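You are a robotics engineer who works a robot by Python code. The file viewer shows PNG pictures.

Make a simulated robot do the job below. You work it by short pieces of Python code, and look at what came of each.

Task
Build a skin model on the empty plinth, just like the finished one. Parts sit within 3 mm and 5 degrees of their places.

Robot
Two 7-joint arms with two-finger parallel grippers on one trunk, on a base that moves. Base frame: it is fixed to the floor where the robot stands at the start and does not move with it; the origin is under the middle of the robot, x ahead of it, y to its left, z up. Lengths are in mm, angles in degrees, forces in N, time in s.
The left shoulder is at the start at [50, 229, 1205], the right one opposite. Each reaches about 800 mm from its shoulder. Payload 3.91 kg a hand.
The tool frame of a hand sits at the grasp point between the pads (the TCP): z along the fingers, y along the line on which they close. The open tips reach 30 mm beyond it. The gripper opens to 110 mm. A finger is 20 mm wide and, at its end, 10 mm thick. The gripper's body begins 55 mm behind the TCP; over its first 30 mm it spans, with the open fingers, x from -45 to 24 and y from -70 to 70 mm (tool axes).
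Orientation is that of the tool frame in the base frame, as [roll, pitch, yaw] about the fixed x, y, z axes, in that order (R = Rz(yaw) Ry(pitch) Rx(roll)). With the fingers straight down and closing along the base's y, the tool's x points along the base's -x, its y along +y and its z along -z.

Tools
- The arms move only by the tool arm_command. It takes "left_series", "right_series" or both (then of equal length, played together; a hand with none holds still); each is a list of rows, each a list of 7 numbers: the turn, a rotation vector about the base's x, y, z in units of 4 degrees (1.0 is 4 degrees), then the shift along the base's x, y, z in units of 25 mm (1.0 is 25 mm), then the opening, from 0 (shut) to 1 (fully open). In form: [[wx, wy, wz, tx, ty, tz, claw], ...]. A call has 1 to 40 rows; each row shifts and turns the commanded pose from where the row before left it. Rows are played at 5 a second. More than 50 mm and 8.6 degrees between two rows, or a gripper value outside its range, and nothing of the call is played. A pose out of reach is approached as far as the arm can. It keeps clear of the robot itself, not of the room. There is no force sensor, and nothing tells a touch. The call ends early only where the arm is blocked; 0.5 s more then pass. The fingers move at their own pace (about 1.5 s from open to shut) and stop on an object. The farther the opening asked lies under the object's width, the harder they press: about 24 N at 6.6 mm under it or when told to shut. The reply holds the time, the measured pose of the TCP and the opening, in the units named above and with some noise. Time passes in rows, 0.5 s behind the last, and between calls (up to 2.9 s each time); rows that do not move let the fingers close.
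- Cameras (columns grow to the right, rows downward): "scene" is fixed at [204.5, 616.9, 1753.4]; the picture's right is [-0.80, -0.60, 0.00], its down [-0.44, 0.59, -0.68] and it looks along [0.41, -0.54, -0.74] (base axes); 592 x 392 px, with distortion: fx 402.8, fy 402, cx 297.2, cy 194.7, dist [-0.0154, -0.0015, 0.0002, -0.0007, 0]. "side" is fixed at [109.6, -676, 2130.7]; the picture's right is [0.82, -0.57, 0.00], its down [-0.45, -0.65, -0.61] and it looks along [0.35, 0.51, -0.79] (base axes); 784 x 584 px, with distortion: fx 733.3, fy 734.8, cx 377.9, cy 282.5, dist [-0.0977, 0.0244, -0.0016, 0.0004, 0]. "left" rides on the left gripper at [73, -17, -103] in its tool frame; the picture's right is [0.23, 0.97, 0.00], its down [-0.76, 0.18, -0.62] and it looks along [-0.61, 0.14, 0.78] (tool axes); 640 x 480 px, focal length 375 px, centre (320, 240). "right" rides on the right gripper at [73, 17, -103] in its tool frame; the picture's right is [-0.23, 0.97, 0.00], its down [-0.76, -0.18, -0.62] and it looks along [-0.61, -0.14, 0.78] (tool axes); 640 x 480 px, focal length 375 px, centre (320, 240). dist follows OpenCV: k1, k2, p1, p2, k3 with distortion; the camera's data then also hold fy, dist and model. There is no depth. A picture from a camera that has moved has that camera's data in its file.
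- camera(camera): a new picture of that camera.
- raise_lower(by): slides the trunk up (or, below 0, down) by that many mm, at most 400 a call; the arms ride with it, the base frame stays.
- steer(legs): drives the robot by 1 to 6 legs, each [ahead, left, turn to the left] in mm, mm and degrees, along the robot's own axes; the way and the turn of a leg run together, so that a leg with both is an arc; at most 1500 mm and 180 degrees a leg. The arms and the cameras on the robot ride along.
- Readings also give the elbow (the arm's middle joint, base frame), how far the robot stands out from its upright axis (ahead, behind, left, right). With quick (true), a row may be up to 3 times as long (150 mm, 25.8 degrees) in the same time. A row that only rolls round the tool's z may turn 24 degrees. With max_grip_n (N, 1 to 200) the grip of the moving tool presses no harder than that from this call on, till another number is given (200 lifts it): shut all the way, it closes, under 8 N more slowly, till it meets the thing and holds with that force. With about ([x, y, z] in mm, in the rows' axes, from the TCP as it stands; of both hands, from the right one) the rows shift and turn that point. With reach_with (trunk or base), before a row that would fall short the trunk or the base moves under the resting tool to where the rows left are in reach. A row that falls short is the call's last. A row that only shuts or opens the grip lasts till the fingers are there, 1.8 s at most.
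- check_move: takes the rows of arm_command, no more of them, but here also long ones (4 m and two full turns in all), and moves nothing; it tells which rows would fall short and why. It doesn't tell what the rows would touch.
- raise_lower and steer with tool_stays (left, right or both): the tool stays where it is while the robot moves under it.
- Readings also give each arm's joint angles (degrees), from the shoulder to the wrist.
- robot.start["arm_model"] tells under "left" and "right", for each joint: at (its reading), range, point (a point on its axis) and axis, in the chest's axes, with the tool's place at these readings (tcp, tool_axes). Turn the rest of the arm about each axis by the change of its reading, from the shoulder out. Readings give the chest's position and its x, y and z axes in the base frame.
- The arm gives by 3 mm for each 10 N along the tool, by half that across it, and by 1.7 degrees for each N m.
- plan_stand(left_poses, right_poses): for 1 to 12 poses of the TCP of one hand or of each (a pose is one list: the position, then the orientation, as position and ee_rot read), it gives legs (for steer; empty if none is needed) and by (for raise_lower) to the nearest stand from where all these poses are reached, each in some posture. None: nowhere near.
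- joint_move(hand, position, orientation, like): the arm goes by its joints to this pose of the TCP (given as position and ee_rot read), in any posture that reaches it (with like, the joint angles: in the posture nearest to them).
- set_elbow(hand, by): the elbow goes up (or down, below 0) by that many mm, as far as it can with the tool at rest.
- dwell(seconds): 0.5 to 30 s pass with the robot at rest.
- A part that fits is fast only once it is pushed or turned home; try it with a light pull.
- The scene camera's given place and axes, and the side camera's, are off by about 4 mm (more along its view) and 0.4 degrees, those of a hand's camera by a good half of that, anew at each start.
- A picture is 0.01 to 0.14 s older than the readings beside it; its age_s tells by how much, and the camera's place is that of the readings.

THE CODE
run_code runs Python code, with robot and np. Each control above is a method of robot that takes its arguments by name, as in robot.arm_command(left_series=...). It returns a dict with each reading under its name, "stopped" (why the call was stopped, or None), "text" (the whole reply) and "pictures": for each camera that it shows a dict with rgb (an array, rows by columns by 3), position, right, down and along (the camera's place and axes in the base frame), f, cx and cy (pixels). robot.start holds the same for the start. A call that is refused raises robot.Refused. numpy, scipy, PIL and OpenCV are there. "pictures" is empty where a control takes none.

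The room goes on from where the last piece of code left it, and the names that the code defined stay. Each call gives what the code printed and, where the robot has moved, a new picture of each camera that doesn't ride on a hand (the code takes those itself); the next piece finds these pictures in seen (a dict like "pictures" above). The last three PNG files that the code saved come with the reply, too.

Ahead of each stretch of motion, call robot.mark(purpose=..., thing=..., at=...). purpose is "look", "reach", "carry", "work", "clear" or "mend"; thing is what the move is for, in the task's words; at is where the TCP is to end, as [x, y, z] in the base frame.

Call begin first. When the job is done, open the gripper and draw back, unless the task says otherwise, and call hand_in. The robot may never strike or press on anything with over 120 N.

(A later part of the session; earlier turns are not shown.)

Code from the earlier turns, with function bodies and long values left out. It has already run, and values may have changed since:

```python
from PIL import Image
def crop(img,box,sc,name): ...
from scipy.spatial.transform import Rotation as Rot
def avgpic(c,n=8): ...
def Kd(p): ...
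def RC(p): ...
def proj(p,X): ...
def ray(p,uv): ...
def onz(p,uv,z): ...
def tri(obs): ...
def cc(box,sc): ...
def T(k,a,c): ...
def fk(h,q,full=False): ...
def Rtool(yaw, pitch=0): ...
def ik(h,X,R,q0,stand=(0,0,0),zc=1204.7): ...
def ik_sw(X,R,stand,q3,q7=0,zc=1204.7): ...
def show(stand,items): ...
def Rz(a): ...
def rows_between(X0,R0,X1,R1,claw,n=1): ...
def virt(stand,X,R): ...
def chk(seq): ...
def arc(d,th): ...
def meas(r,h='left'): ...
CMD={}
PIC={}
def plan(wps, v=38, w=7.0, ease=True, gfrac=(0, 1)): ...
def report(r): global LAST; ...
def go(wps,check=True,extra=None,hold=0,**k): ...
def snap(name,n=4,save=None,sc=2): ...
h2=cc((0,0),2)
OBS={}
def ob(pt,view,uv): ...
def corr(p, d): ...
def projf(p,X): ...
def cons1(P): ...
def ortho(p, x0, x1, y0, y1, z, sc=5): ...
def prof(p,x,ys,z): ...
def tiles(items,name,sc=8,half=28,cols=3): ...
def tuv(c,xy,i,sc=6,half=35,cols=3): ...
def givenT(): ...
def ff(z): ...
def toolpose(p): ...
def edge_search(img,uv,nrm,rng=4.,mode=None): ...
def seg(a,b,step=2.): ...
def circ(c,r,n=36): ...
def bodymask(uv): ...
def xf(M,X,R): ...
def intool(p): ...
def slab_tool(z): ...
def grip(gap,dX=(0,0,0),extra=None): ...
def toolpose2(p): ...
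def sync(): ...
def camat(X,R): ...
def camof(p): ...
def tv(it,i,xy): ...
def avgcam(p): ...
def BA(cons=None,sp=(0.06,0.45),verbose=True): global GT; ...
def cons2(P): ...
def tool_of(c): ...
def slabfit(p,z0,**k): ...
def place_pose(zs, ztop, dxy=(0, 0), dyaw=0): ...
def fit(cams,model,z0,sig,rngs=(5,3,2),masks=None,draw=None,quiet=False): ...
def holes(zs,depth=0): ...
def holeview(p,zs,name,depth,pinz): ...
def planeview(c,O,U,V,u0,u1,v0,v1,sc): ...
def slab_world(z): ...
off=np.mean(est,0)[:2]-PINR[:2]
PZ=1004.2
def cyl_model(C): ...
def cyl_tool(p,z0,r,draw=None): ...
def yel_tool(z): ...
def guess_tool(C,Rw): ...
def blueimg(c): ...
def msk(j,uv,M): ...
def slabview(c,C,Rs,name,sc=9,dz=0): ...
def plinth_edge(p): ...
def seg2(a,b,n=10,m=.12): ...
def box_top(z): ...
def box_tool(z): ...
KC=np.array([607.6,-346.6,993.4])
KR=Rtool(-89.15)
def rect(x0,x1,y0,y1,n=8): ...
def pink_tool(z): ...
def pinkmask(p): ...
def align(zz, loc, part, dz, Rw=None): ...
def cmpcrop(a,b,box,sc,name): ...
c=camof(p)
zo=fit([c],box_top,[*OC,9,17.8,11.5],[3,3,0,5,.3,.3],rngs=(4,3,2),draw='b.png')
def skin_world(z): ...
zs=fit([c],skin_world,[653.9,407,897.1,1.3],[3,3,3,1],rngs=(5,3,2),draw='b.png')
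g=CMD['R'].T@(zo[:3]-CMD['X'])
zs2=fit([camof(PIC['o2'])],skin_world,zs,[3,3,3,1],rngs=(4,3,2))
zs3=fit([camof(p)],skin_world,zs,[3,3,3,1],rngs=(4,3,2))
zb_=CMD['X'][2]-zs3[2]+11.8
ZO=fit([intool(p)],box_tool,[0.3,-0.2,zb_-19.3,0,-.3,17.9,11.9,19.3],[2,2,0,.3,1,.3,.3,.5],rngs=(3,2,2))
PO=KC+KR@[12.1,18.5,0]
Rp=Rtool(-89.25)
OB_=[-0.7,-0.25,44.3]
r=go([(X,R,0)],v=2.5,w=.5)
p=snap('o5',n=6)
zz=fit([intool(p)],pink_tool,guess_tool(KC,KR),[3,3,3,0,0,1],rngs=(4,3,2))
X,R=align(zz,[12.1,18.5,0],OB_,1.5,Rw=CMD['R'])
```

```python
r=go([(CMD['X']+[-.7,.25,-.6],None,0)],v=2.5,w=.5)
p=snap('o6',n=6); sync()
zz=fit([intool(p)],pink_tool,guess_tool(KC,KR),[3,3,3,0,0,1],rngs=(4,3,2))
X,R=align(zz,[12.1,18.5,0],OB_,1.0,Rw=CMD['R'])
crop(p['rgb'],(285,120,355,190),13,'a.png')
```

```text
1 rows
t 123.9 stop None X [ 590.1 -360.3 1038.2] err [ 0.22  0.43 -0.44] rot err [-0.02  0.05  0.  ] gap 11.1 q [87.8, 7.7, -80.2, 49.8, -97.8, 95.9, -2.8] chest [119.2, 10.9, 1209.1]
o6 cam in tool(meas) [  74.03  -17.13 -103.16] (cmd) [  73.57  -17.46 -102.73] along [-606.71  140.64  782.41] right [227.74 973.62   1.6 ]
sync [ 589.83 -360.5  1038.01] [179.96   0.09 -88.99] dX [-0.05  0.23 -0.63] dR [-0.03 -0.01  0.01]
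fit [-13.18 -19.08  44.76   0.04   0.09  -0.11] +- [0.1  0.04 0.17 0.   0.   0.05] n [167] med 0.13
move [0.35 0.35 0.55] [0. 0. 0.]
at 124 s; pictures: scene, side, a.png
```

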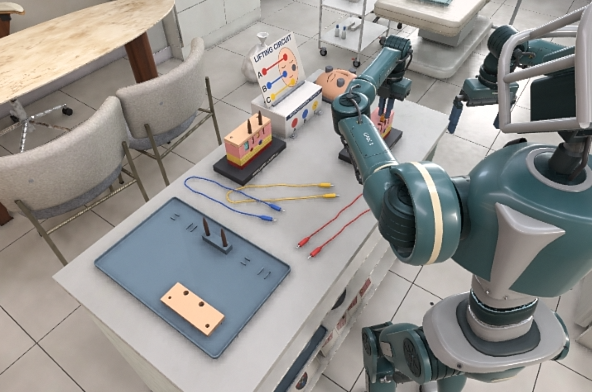

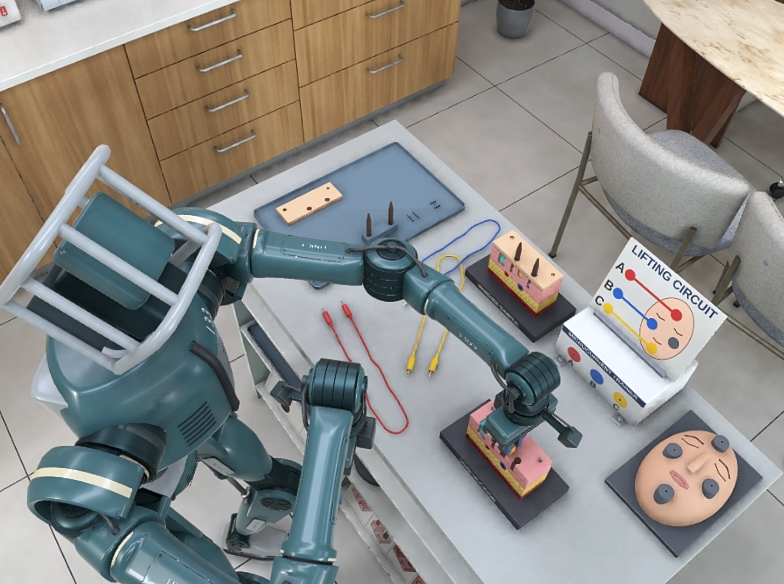

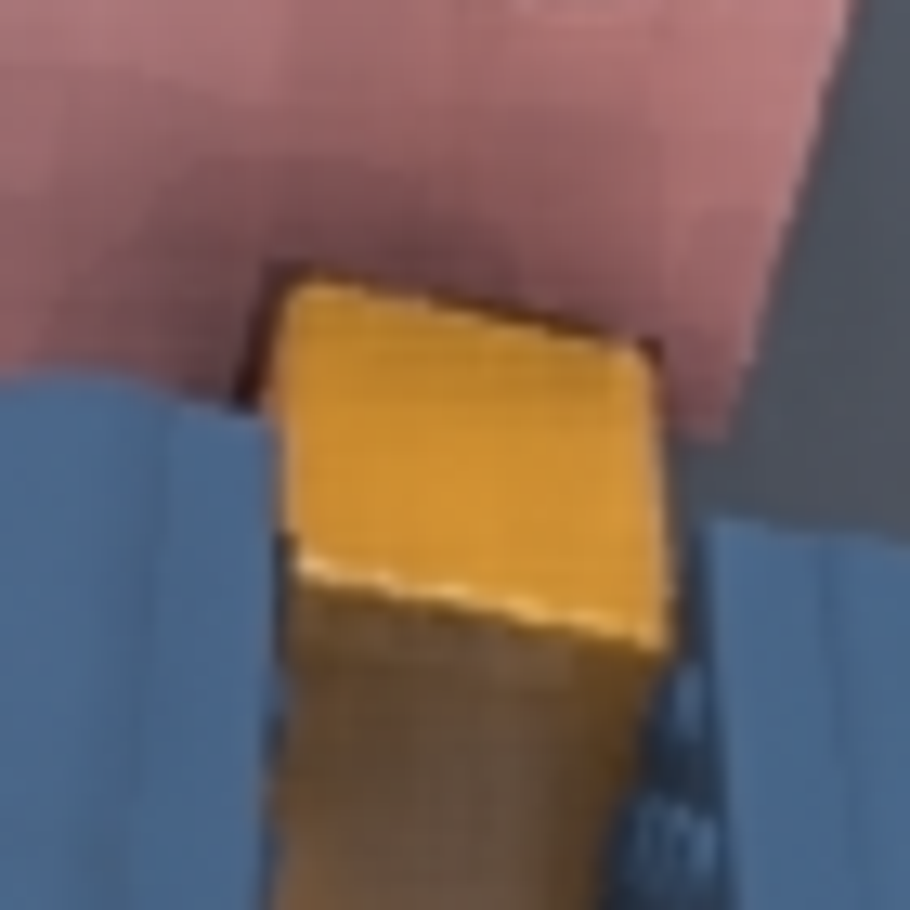

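```python
X=CMD['X']
r=go([(X+[.1,.2,-3],None,0),(X+[.15,.25,-13.9],None,0)],v=3.5)
p=snap('o7',n=4); sync()
zz=fit([intool(p)],pink_tool,guess_tool(KC,KR),[3,3,3,0,0,1],rngs=(4,3,2))
cmpcrop('o6','o7',(275,115,375,240),7,'a.png')
```

```text
6 rows
t 125.4 stop None X [ 590.6 -361.2 1024.1] err [ 0.62 -0.95 -0.01] rot err [ 0.11  0.07 -0.01] gap 11.1 q [86.5, 7.8, -80.7, 49.8, -98.3, 94.6, -2.8] chest [119.2, 10.9, 1209.1]
o7 cam in tool(meas) [  72.53  -15.55 -103.08] (cmd) [  73.68  -16.26 -102.92] along [-604.43  140.36  784.26] right [227.24 973.81   0.81]
sync [ 589.55 -360.82 1023.76] [179.96   0.1  -89.01] dX [-0.43 -0.57 -0.35] dR [ 0.01  0.   -0.02]
fit [-12.65 -18.62  30.42   0.04   0.1   -0.07] +- [0.09 0.04 0.15 0.   0.   0.06] n [159] med 0.11
at 125 s; pictures: scene, side, a.png
```

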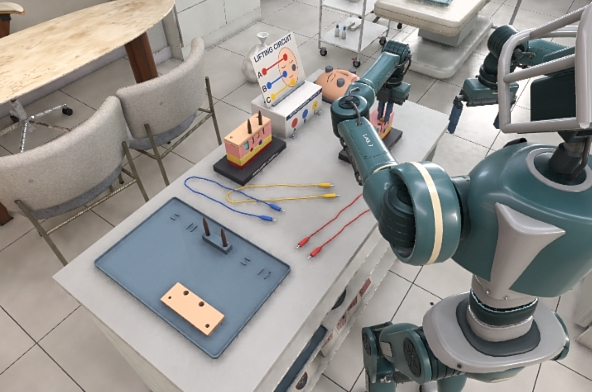

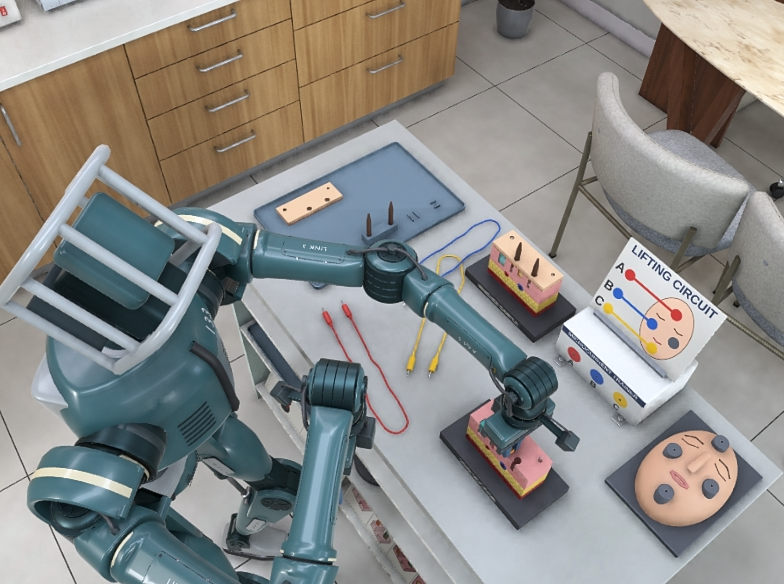

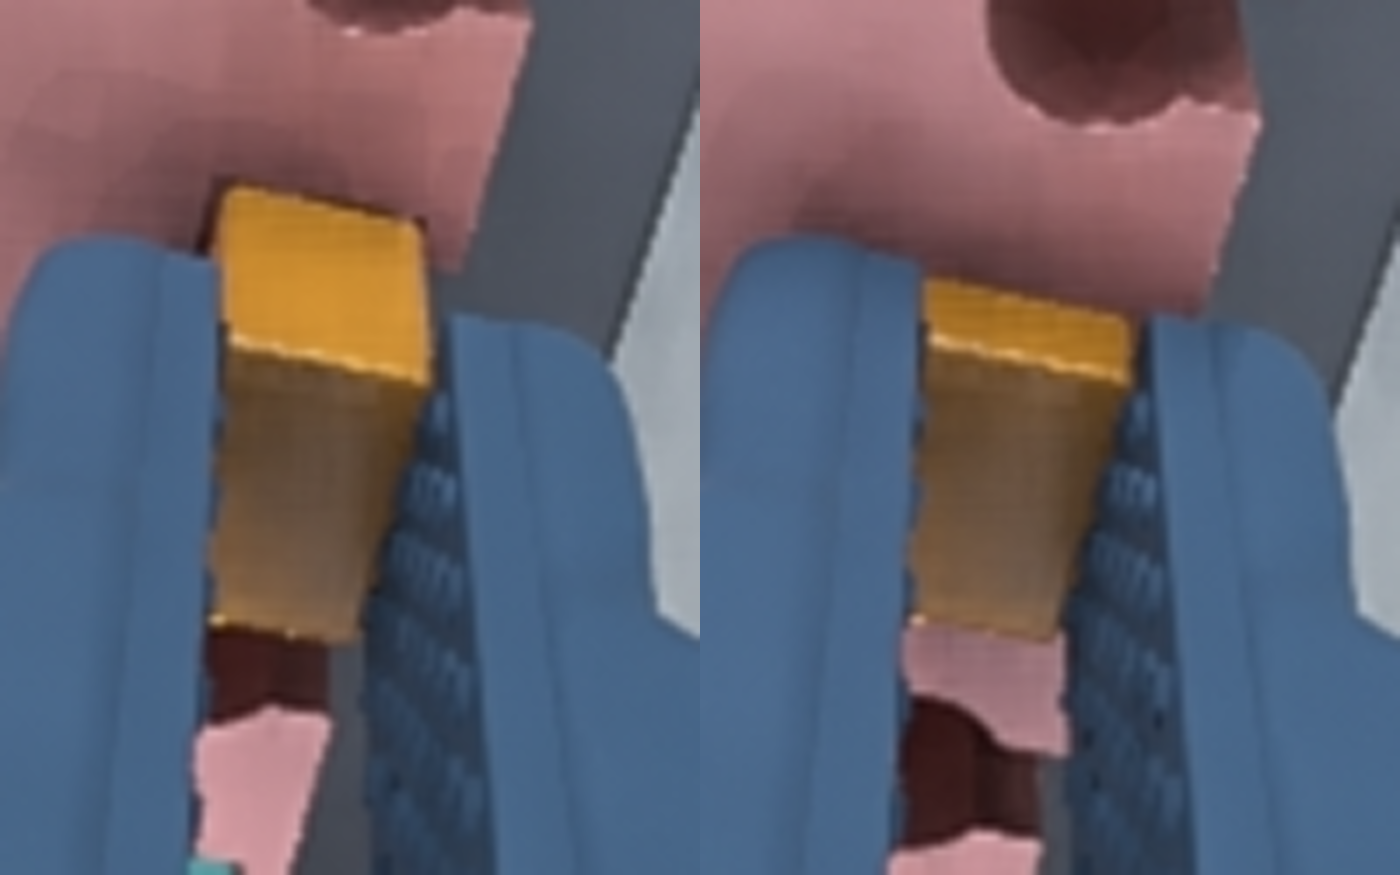

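```python
robot.mark(purpose='clear',thing='orange sebaceous gland of the skin model',at=[590,-355,1060])
r=grip(20)
p=snap('o8',n=4)
crop(p['rgb'],(255,90,385,290),5,'a.png')
```

```text
t 126.0 stop None X [ 591.1 -359.5 1024.6] err [1.55 1.32 0.84] rot err [0.1  0.06 0.01] gap 19.8 q [86.6, 7.8, -80.6, 49.8, -98.3, 94.7, -2.8] chest [119.2, 10.9, 1209.1]
o8 cam in tool(meas) [  74.32  -15.02 -103.69] (cmd) [  73.2   -16.71 -104.38] along [-606.06  141.53  782.67] right [227.94 973.73   0.4 ]
at 126 s; pictures: scene, side, a.png
```

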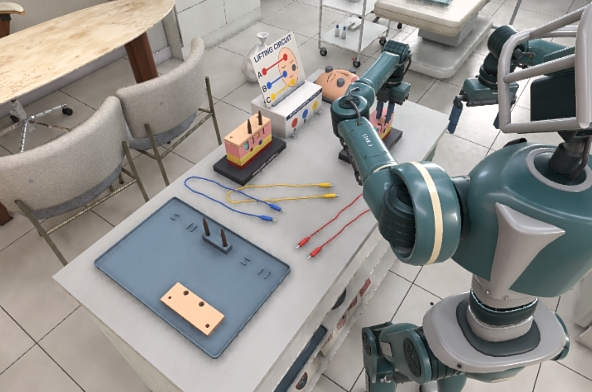

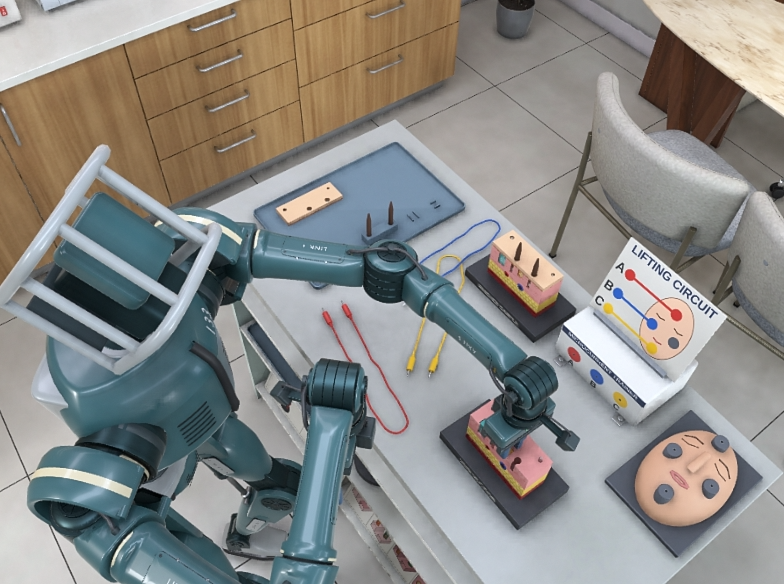

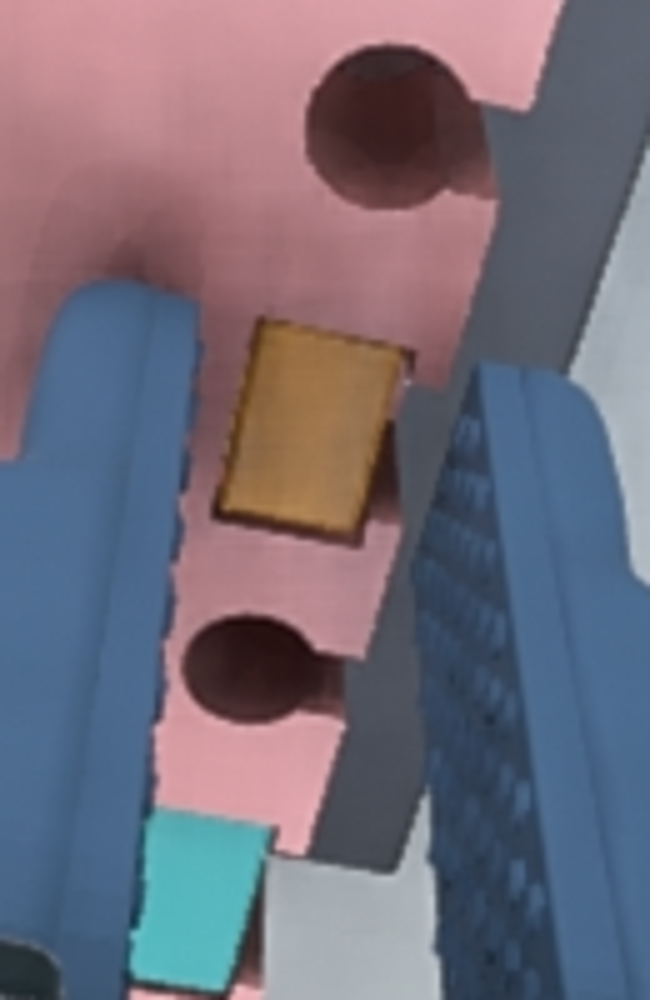

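```python
X=CMD['X'].copy(); SK=np.array([655.3,407.6,896.9]); Rk=Rtool(1.25); SG=SK+Rk@[7,0,0]
robot.mark(purpose='reach',thing='top skin layer (epidermis) of the skin model',at=[float(SG[0]),float(SG[1]),918.5])
r=go([(X+[0,0,24],None,24),(X+[0,60,42],Rtool(-83),34),((650,330,1022),Rtool(-4),68),(SG+[0,-5,78],Rk,68),(SG+[0,0,44],Rk,68)],v=42)
p=snap('s1',n=4,save='a.png'); sync()
zs=fit([camof(p)],skin_world,[*SK,1.25],[3,3,3,1],rngs=(5,3,2))
```

```text
23 rows
t 131.0 stop None X [662.3 406.6 940.3] err [ 0.   -1.15 -0.6 ] rot err [ 0.1  -0.1   0.15] gap 68.3 q [82.8, 126.8, -102.0, 94.0, -86.8, 71.9, 12.3] chest [118.8, 11.8, 1206.8]
s1 cam in tool(meas) [  72.7   -16.31 -103.94] (cmd) [  72.45  -15.17 -103.5 ] along [-606.99  142.21  781.89] right [226.47 973.92  -1.2 ]
sync [661.83 405.8  940.53] [-179.92   -0.11    1.37] dX [-0.46 -1.95 -0.37] dR [ 0.08 -0.11  0.12]
fit [654.97 406.84 896.65   1.36] +- [0.06 0.03 0.11 0.03] n [282] med 0.16
at 131 s; pictures: scene, side, a.png
```

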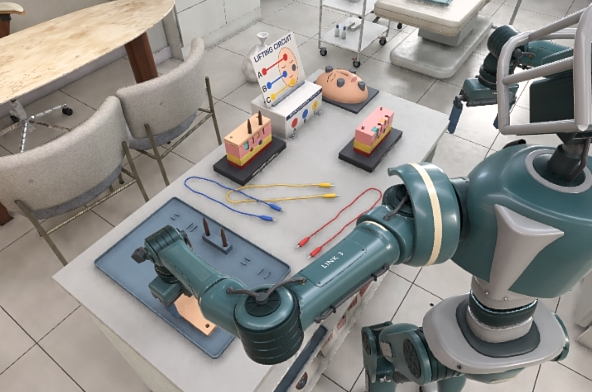

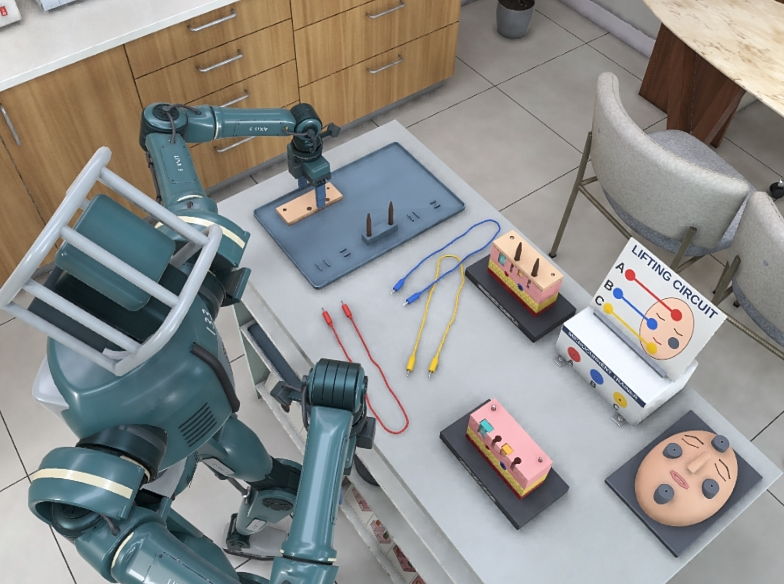

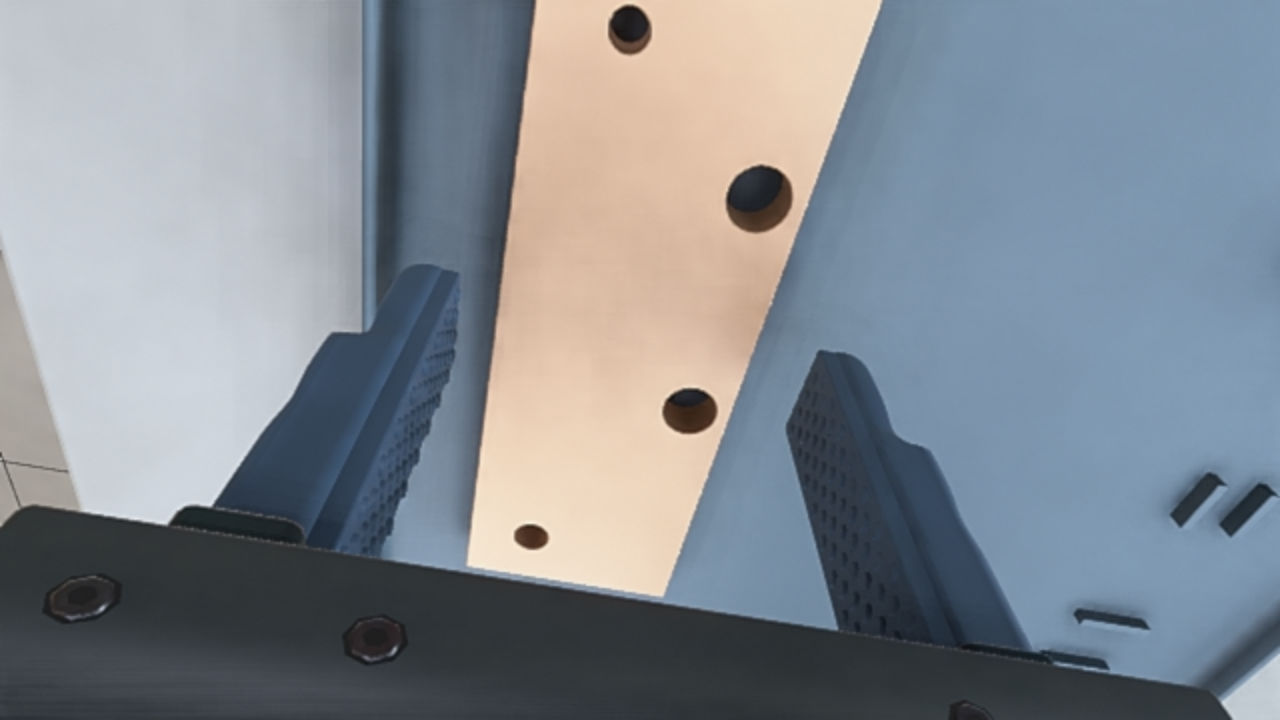

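```python
SG=zs[:3]+Rtool(zs[3])@[6.5,0,0]
r=go([((SG[0],SG[1]-.3,SG[2]+21.8),Rtool(zs[3]-.15),65)],v=12)
r=grip(0)
p=snap('s2',n=4,save='a.png'); sync()
def skin_tool(z):
    M=np.vstack([seg((-75,-28,0),(75,-28,0)),seg((-75,28,0),(75,28,0)),seg((75,-28,0),(75,28,0)),circ((60,-12,0),3.7),circ((-11.9,18.5,0),6.1),circ((38,18.5,0),6.1)])
    return xf(M,np.array(z[:3]),Rot.from_euler('xyz',z[3:6],degrees=True).as_matrix())
ZE=fit([intool(p)],skin_tool,[-6.5,0,21.8,0,0,0],[5,5,5,0,2,2],rngs=(6,3,2))
```

```text
4 rows
t 132.1 stop None X [662.7 409.  919.6] err [1.24 2.31 1.15] rot err [ 0.1  -0.1   0.19] gap 65.5 q [83.3, 125.5, -106.1, 92.6, -86.9, 68.2, 12.0] chest [118.8, 11.8, 1206.8]
t 133.2 stop None X [662.8 408.9 919.7] err [1.34 2.21 1.25] rot err [ 0.   -0.1   0.19] gap 55.2 q [83.4, 125.5, -106.1, 92.6, -86.9, 68.2, 11.9] chest [118.8, 11.8, 1206.8]
s2 cam in tool(meas) [  72.03  -17.45 -102.27] (cmd) [  73.17  -19.86 -103.65] along [-607.08  140.54  782.04] right [224.46 974.47  -1.01]
sync [661.98 408.76 919.08] [179.99  -0.11   1.31] dX [0.51 2.07 0.63] dR [-0.01 -0.11  0.1 ]
fit [-7.12 -0.19 22.37  0.   -0.13 -0.02] +- [0.06 0.03 0.12 0.   0.17 0.04] n [229] med 0.24
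at 133 s; pictures: scene, side, a.png
```

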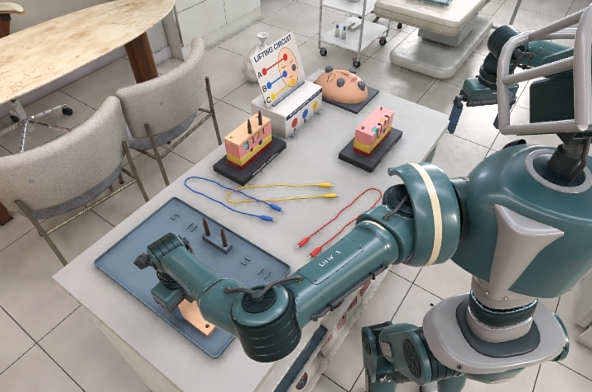

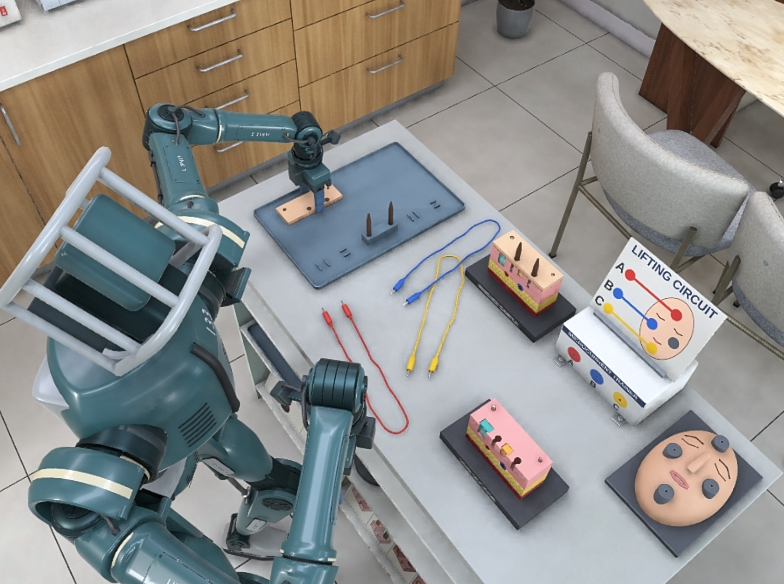

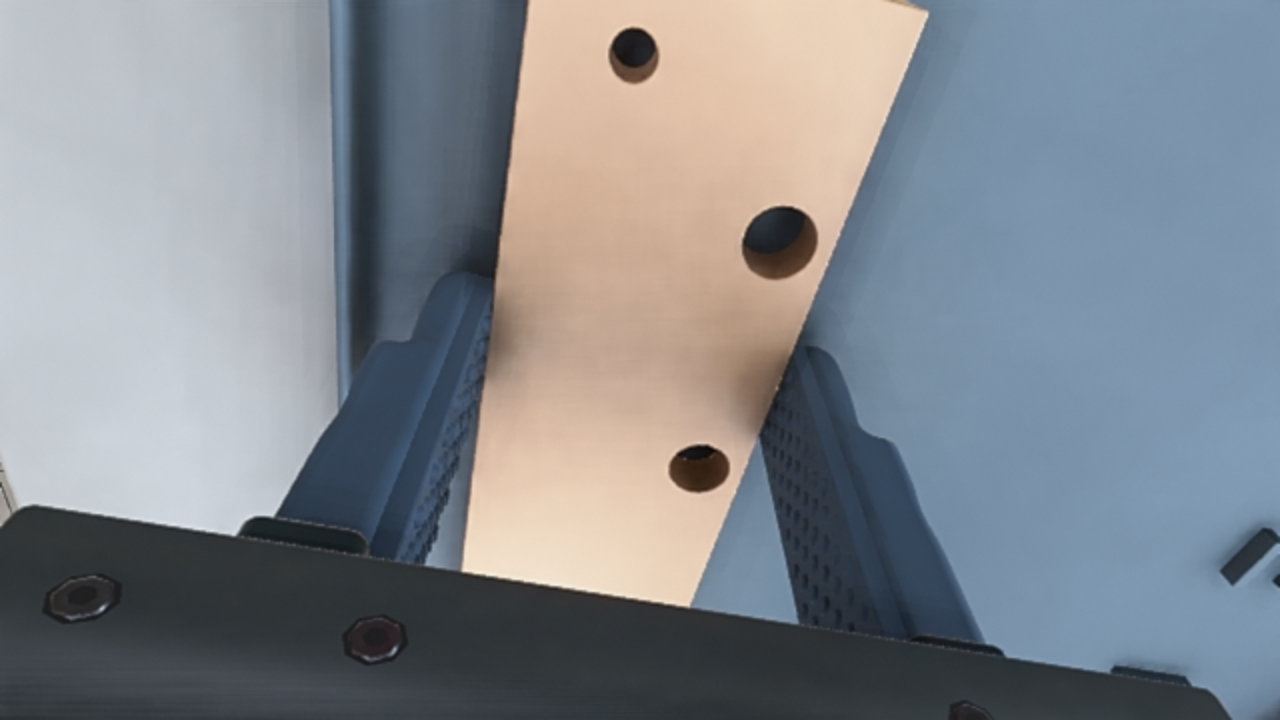

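```python
ZE9=np.r_[ZE,3.7,4.6,12]
Xt,Rt=place_pose(ZE9,PZ+11.8+4,dxy=off,dyaw=.05); print(Xt)
robot.mark(purpose='carry',thing='top skin layer (epidermis) of the skin model',at=[float(Xt[0]),float(Xt[1]),1027.5])
X=CMD['X']
r=go([(X+[0,0,45],None,0),((655,320,1048),Rtool(-4),0),((635,-20,1068),Rtool(-50),0),(Xt+[2,25,15],Rt,0),(Xt,Rt,0)],v=38)
p=snap('s3',n=6); sync(); ZE=fit([intool(p)],skin_tool,ZE,[5,5,5,0,2,2],rngs=(6,3,2)); ZE9=np.r_[ZE,3.7,4.6,12]; HV=holeview(p,ZE9,'a.png',11.8,15.8)
Xt,Rt=place_pose(ZE9,PZ+11.8+4,dxy=off,dyaw=.05); print(Xt-CMD['X'],Rot.from_matrix(Rt@CMD['R'].T).as_rotvec(degrees=True))
Image.fromarray(p['rgb'][:360]).resize((1280,720),Image.BICUBIC).save('b.png')
```

```text
[ 607.44 -353.72 1042.39]
25 rows
t 138.7 stop None X [ 607.2 -352.2 1042.9] err [-0.24  1.52  0.51] rot err [ 0.13  0.1  -0.28] gap 55.2 q [86.6, 8.7, -76.3, 48.6, -101.4, 97.6, -5.9] chest [118.5, 11.6, 1209.5]
s3 cam in tool(meas) [  74.02  -17.12 -102.33] (cmd) [  72.81  -16.72 -102.65] along [-609.05  137.91  781.04] right [224.91 974.32   3.3 ]
sync [ 607.09 -352.24 1042.37] [180.     0.06 -89.37] dX [-0.35  1.48 -0.02] dR [ 0.19  0.   -0.36]
fit [-6.96 -0.24 22.46  0.   -0.16 -0.01] +- [0.06 0.04 0.12 0.   0.18 0.05] n [229] med 0.27
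[ 0.29 -1.32  0.11] [-0.22 -0.01  0.36]
at 139 s; pictures: scene, side, a.png, b.png
```

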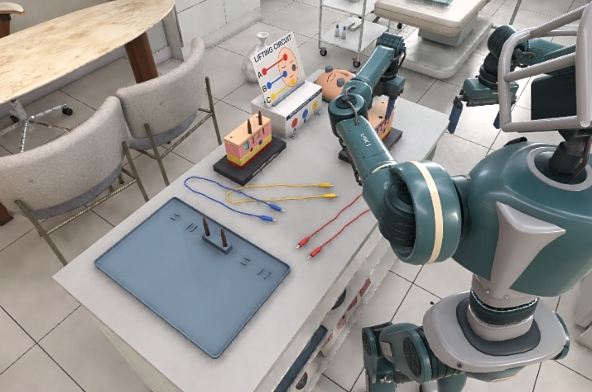

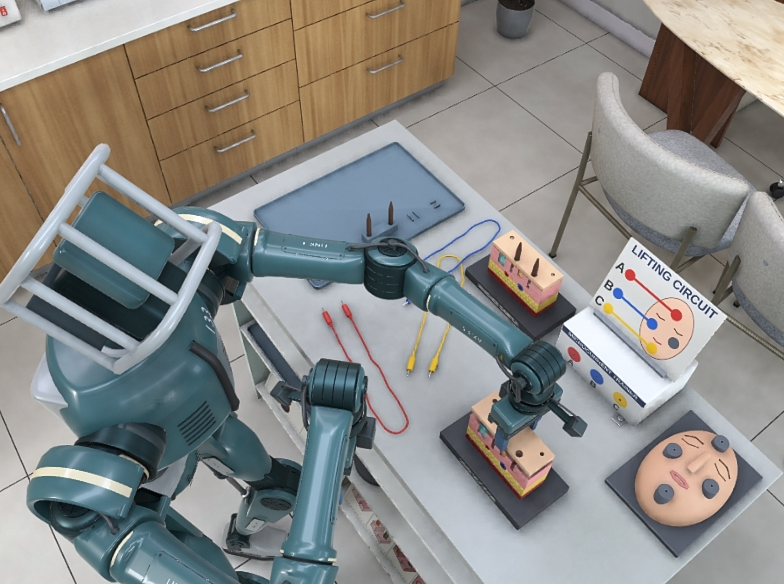

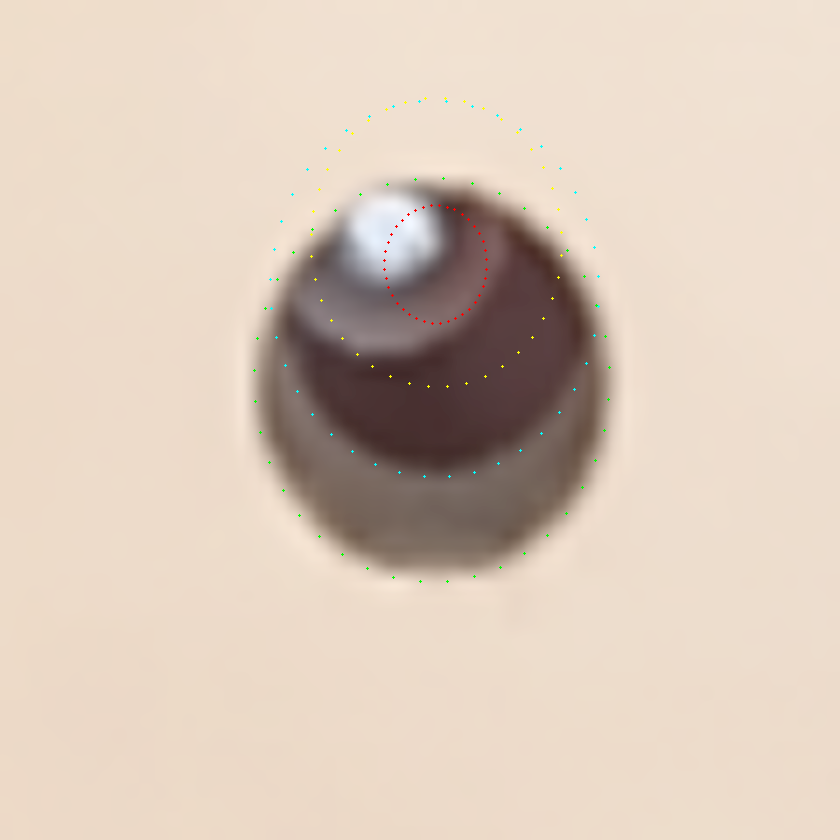

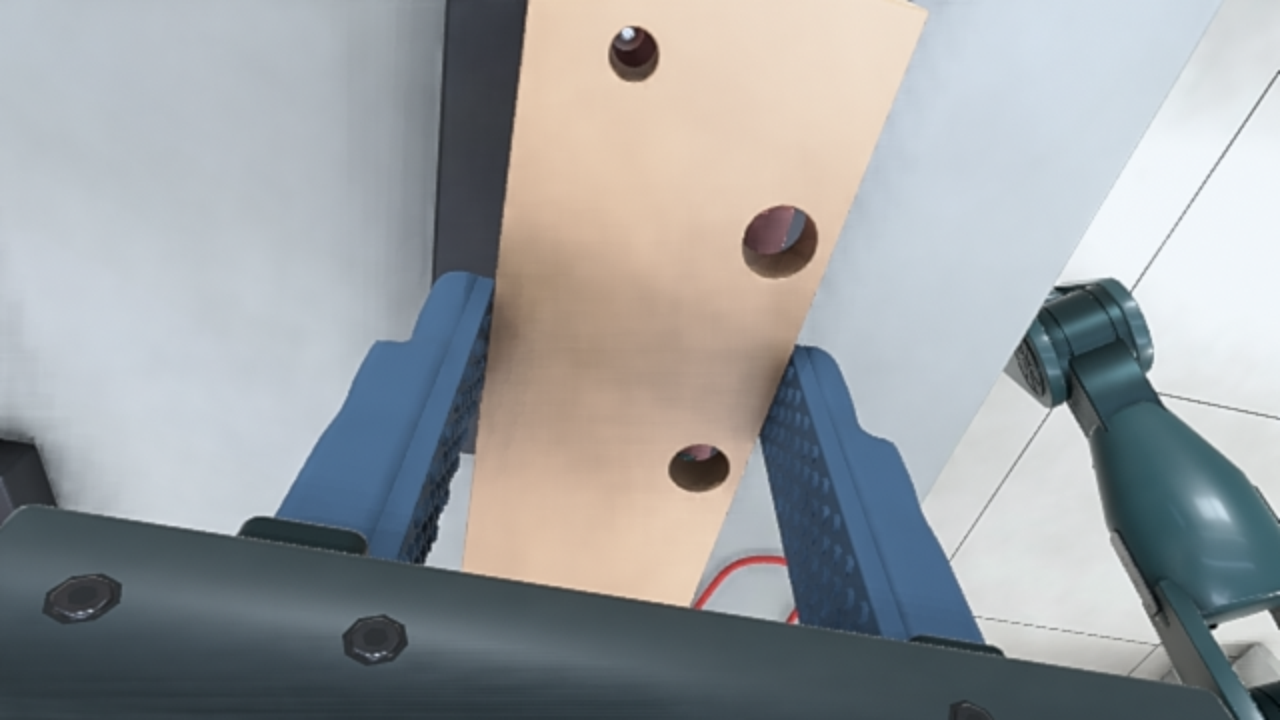

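```python
r=go([(CMD['X']+[.3,-.55,-2.5],Rz(.2)@CMD['R'],0)],v=1.5,w=.5)
p=snap('s4',n=6); sync(); HV=holeview(p,ZE9,'a.png',11.8,13.3)
Xt,Rt=place_pose(ZE9,PZ+11.8+1.5,dxy=off,dyaw=.05); print(Xt-CMD['X'],Rot.from_matrix(Rt@CMD['R'].T).as_rotvec(degrees=True))
```

```text
4 rows
t 139.8 stop None X [ 607.7 -354.6 1041.5] err [ 0.31 -1.81  1.63] rot err [-0.16  0.1  -0.13] gap 55.2 q [86.4, 8.3, -76.4, 47.9, -101.5, 97.3, -6.2] chest [118.6, 11.5, 1209.5]
s4 cam in tool(meas) [  73.8   -17.32 -102.5 ] (cmd) [  75.36  -17.62 -104.31] along [-609.22  138.32  780.88] right [225.61 974.22   3.39]
sync [ 607.67 -354.52 1041.07] [180.    -0.03 -89.36] dX [ 0.28 -1.73  1.2 ] dR [-0.09 -0.   -0.18]
[-0.28  0.97 -1.09] [-0.13 -0.    0.34]
at 140 s; pictures: scene, side, a.png
```

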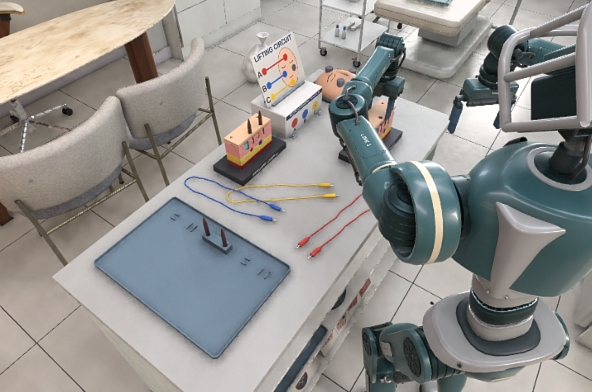

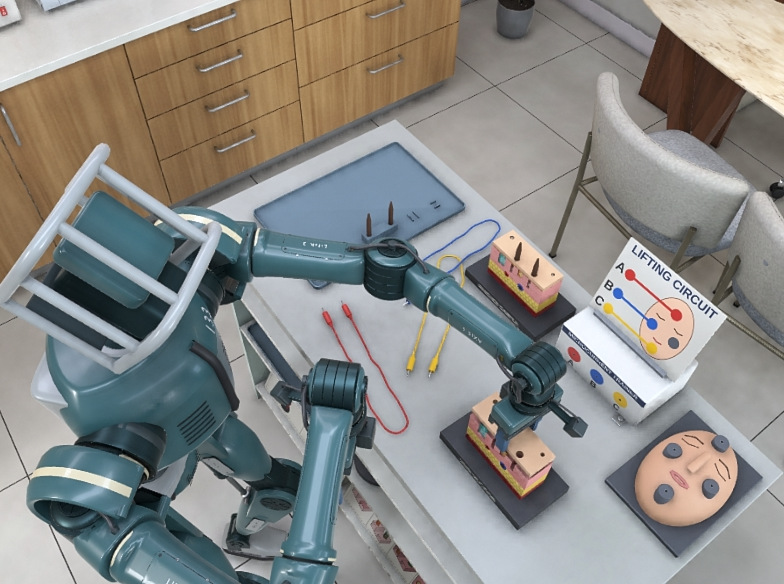

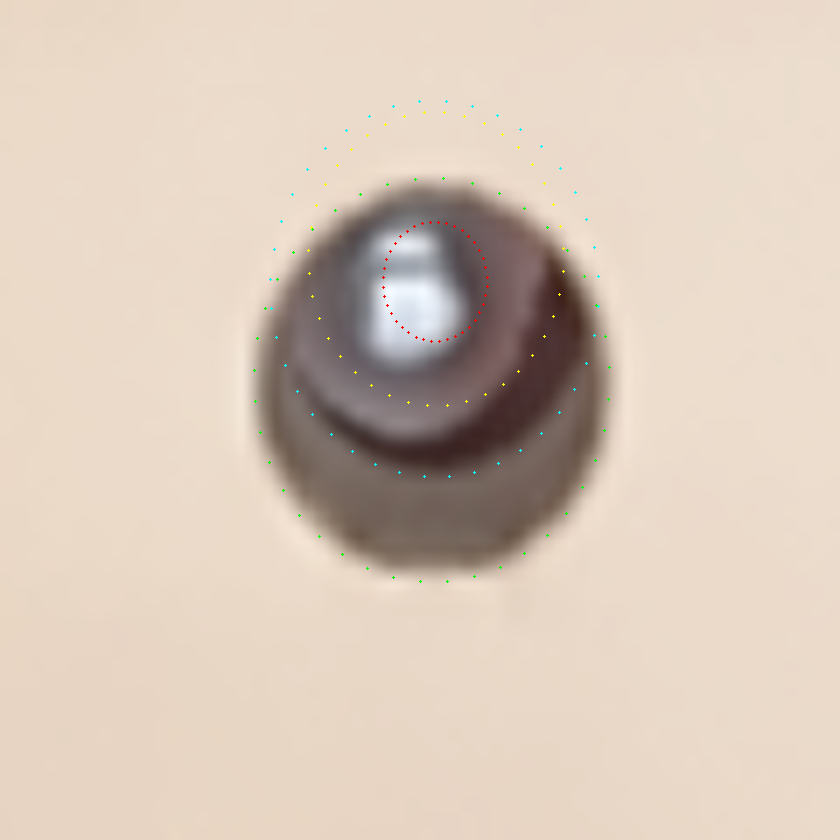

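```python
X=CMD['X'].copy(); R=Rz(.2)@CMD['R']
r=go([(X+[.1,.4,-2],R,0),(np.r_[X[:2]+[.1,.4],1027.2],R,0)],v=3.5,w=.5)
p=snap('s5',n=6); sync(); z=fit([intool(p)],skin_tool,ZE,[5,5,5,0,2,2],rngs=(6,3,2)); HV=holeview(p,np.r_[z,3.7,4.6,12],'a.png',11.8,1)
print('top',CMD['X']+CMD['R']@z[:3],Rot.from_matrix(CMD['R']@Rot.from_euler('xyz',z[3:6],degrees=True).as_matrix()).as_euler('xyz',degrees=True))
crop(p['rgb'],(310,80,440,265),5,'b.png')
```

```text
6 rows
t 141.2 stop None X [ 608.  -354.3 1028.1] err [ 0.23 -0.18  0.9 ] rot err [-0.07 -0.    0.26] gap 55.2 q [85.2, 8.7, -76.8, 48.4, -101.9, 96.1, -5.6] chest [118.3, 11.7, 1209.5]
s5 cam in tool(meas) [  72.13  -17.62 -101.97] (cmd) [  72.11  -18.17 -102.96] along [-607.4   142.09  781.64] right [227.65 973.75  -0.2 ]
sync [ 607.86 -353.51 1027.36] [-179.99   -0.09  -88.9 ] dX [0.09 0.62 0.16] dR [-0.05 -0.01  0.26]
fit [-7.   -0.26 22.43  0.   -0.17  0.03] +- [0.06 0.04 0.12 0.   0.17 0.05] n [229] med 0.26
top [ 607.99 -346.54 1004.92] [-179.99    0.08  -88.92]
at 141 s; pictures: scene, side, a.png, b.png
```

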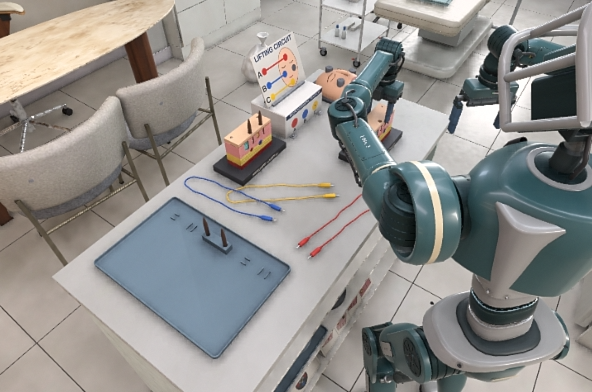

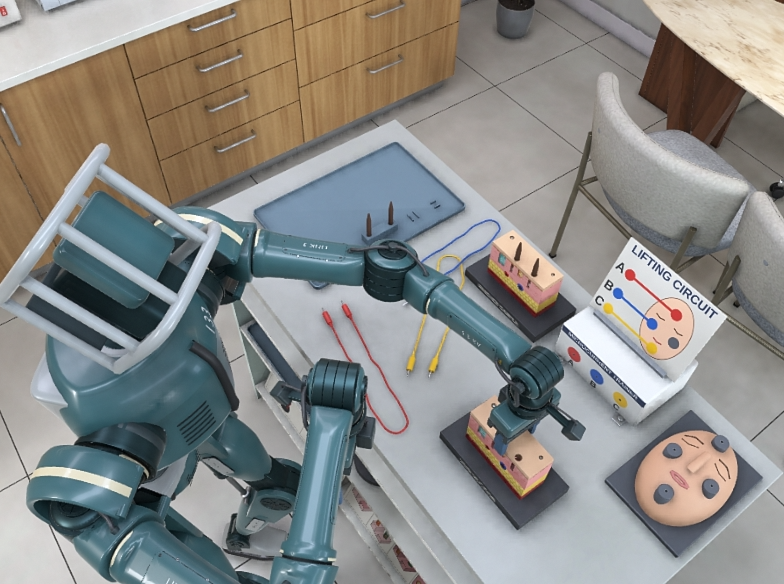

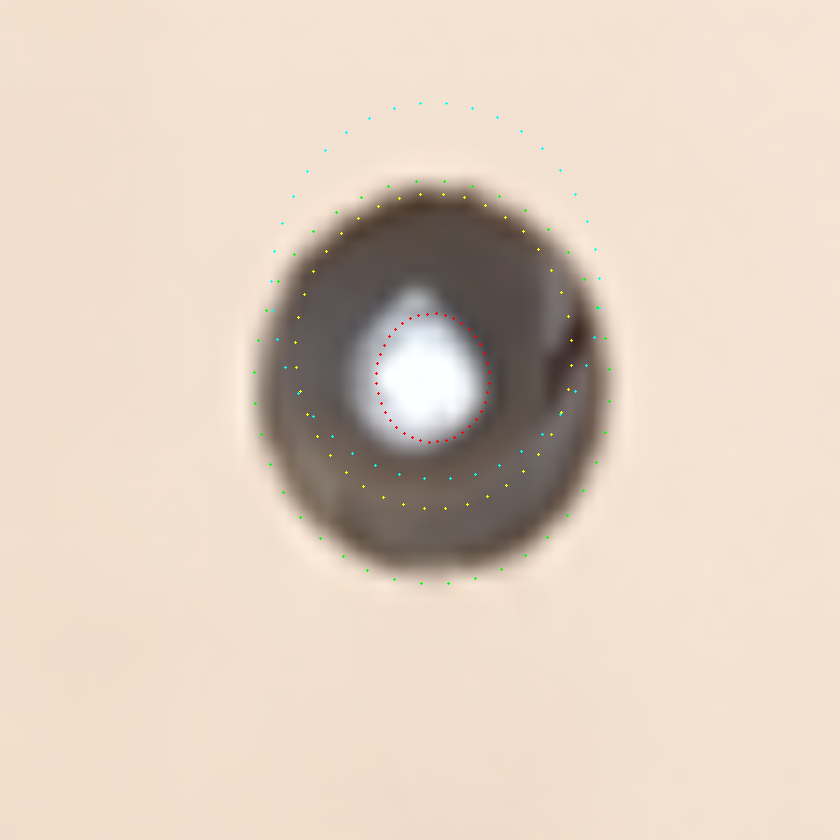

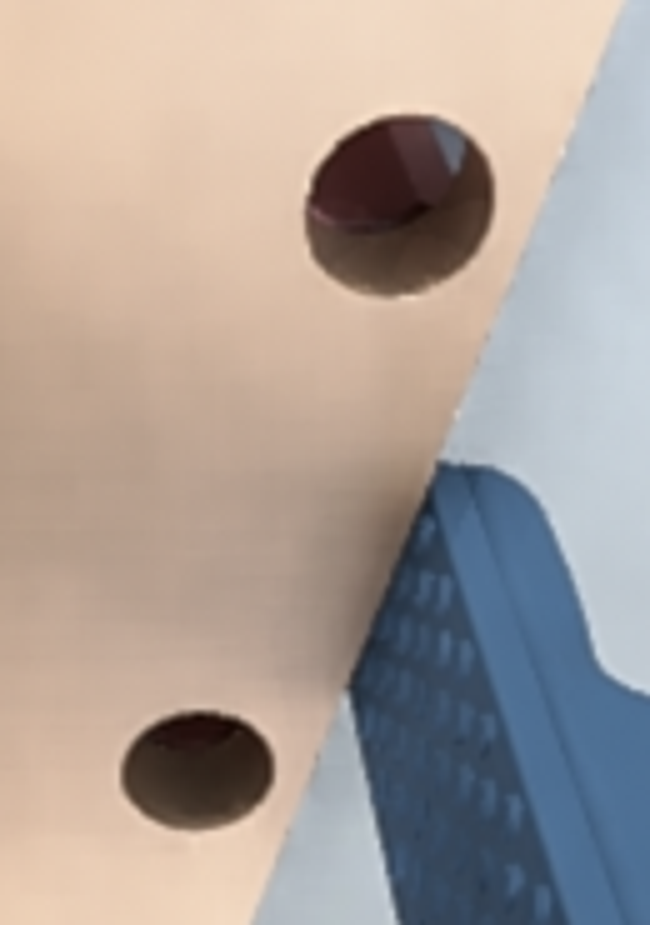

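```python
EC=CMD['X']+CMD['R']@z[:3]; ER=Rtool(-88.92)
def hair_model(C,parts=('cyl','cone','tip'),s0=30,s1=62):
    # z: tip xyz, lean (dx,dy per mm down), r, cone length, tip r; 'dn' is the direction down
    def m(z,dn=None):
        T=np.array(z[:3]); a=np.array([z[3],z[4],m.sg]); a/=np.linalg.norm(a); r,Lc,rt=z[5:8]
        v=C-T; v=v-a*(v@a); D=np.linalg.norm(v); v/=D; w=np.cross(a,v); out=[]
        ca=r/D; sa=np.sqrt(1-ca*ca)
        if 'cyl' in parts:
            for s in(-1,1): out.append(seg2(T+r*(ca*v+s*sa*w)+a*s0,T+r*(ca*v+s*sa*w)+a*s1,16,0))
        if 'cone' in parts:
            k=(r-rt)/Lc; h=(C-T)@a; ca=np.clip((rt+k*h)/D,-.99,.99); sa=np.sqrt(1-ca*ca)
            for s in(-1,1): e=ca*v+s*sa*w; out.append(seg2(T+rt*e,T+r*e+a*Lc,10,.12))
        if 'tip' in parts:
            th=np.linspace(-1.2,1.2,10)+np.pi
            out.append(np.c_[T+a*.5+rt*(np.cos(th)[:,None]*v+np.sin(th)[:,None]*w),-np.sin(th)[:,None]*v+np.cos(th)[:,None]*w])
        if 'foot' in parts:
            th=np.linspace(-1.0,1.0,12); rf=z[9]
            out.append(np.c_[T+a*z[8]+rf*(np.cos(th)[:,None]*v+np.sin(th)[:,None]*w),-np.sin(th)[:,None]*v+np.cos(th)[:,None]*w])
        return np.vstack(out)
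    m.sg=-1; return m
def hair_fit(names,z0,sig,draw,**k):
    cs_=[camof(PIC[n]) for n in names]; ms=[hair_model(c['position'],**k) for c in cs_]; n=len(ms[0](z0))
    return fit(cs_,lambda z:np.vstack([m(z) for m in ms]),z0,sig,rngs=(5,3,2),masks=lambda j,uv,M:np.arange(len(uv))//n==j,draw=draw)
hA=hair_fit(['v1','v2','c1','y1','y2'],[707.8,236.3,973.5,0,0,5.3,22,2.3],[2,2,2,.03,.03,.5,4,.5],'a.png')
hB=hair_fit(['t1','c1','t6'],[767.9,239.2,973,0,0,5.3,22,2.3],[2,2,2,.03,.03,.5,4,.5],'b.png')
print(hA[3:5]*57.3,hB[3:5]*57.3)
print(tri([(camof(PIC['v1']),h2(138,141)),(camof(PIC['g2']),h2(816,45)),(camof(PIC['g1']),h2(764,3)),(camof(PIC['c1']),OBS['hair1']['c1'])]))
```

```text
Traceback (most recent call last):
  File "code78", line 25, in <module>
    hA=hair_fit(['v1','v2','c1','y1','y2'],[707.8,236.3,973.5,0,0,5.3,22,2.3],[2,2,2,.03,.03,.5,4,.5],'a.png')
  File "code78", line 23, in hair_fit
    cs_=[camof(PIC[n]) for n in names]; ms=[hair_model(c['position'],**k) for c in cs_]; n=len(ms[0](z0))
                                                                                               ~~~~~^^^^
  File "code78", line 6, in m
    T=np.array(z[:3]); a=np.array([z[3],z[4],m.sg]); a/=np.linalg.norm(a); r,Lc,rt=z[5:8]
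                                                     ^^^^^^^^^^^^^^^^^^^^
numpy._core._exceptions._UFuncOutputCastingError: Cannot cast ufunc 'divide' output from dtype('float64') to dtype('int64') with casting rule 'same_kind'
at 141 s; pictures: none, as the robot has not moved
```

```python
hA=hair_fit(['v1','v2','c1','y1','y2'],np.array([707.8,236.3,973.5,0,0,5.3,22,2.3]),[2,2,2,.03,.03,.5,4,.5],'a.png')
hB=hair_fit(['t1','c1','t6'],np.array([767.9,239.2,973,0,0,5.3,22,2.3]),[2,2,2,.03,.03,.5,4,.5],'b.png')
print(hA[3:5]*57.3,hB[3:5]*57.3)
print(tri([(camof(PIC['v1']),h2(138,141)),(camof(PIC['g2']),h2(816,45)),(camof(PIC['g1']),h2(764,3)),(camof(PIC['c1']),OBS['hair1']['c1'])]))
```

```text
fit [707.78 237.08 974.62   0.01   0.01   5.25  24.04   1.81] +- [0.12 0.15 0.33 0.   0.   0.03 0.5  0.08] n [59, 46, 62, 32, 23] med 0.48
fit [768.38 239.39 972.65  -0.01   0.     5.19  25.03   1.98] +- [0.11 0.1  0.31 0.   0.   0.06 1.21 0.14] n [62, 62, 46] med 0.22
[0.78 0.6 ] [-0.62  0.  ]
(array([708.31, 237.88, 972.22]), [array([2.09, 0.59]), array([-0.23,  2.59]), array([-0.49,  1.24]), array([-1.27,  1.35])])
at 141 s; pictures: a.png, b.png
```

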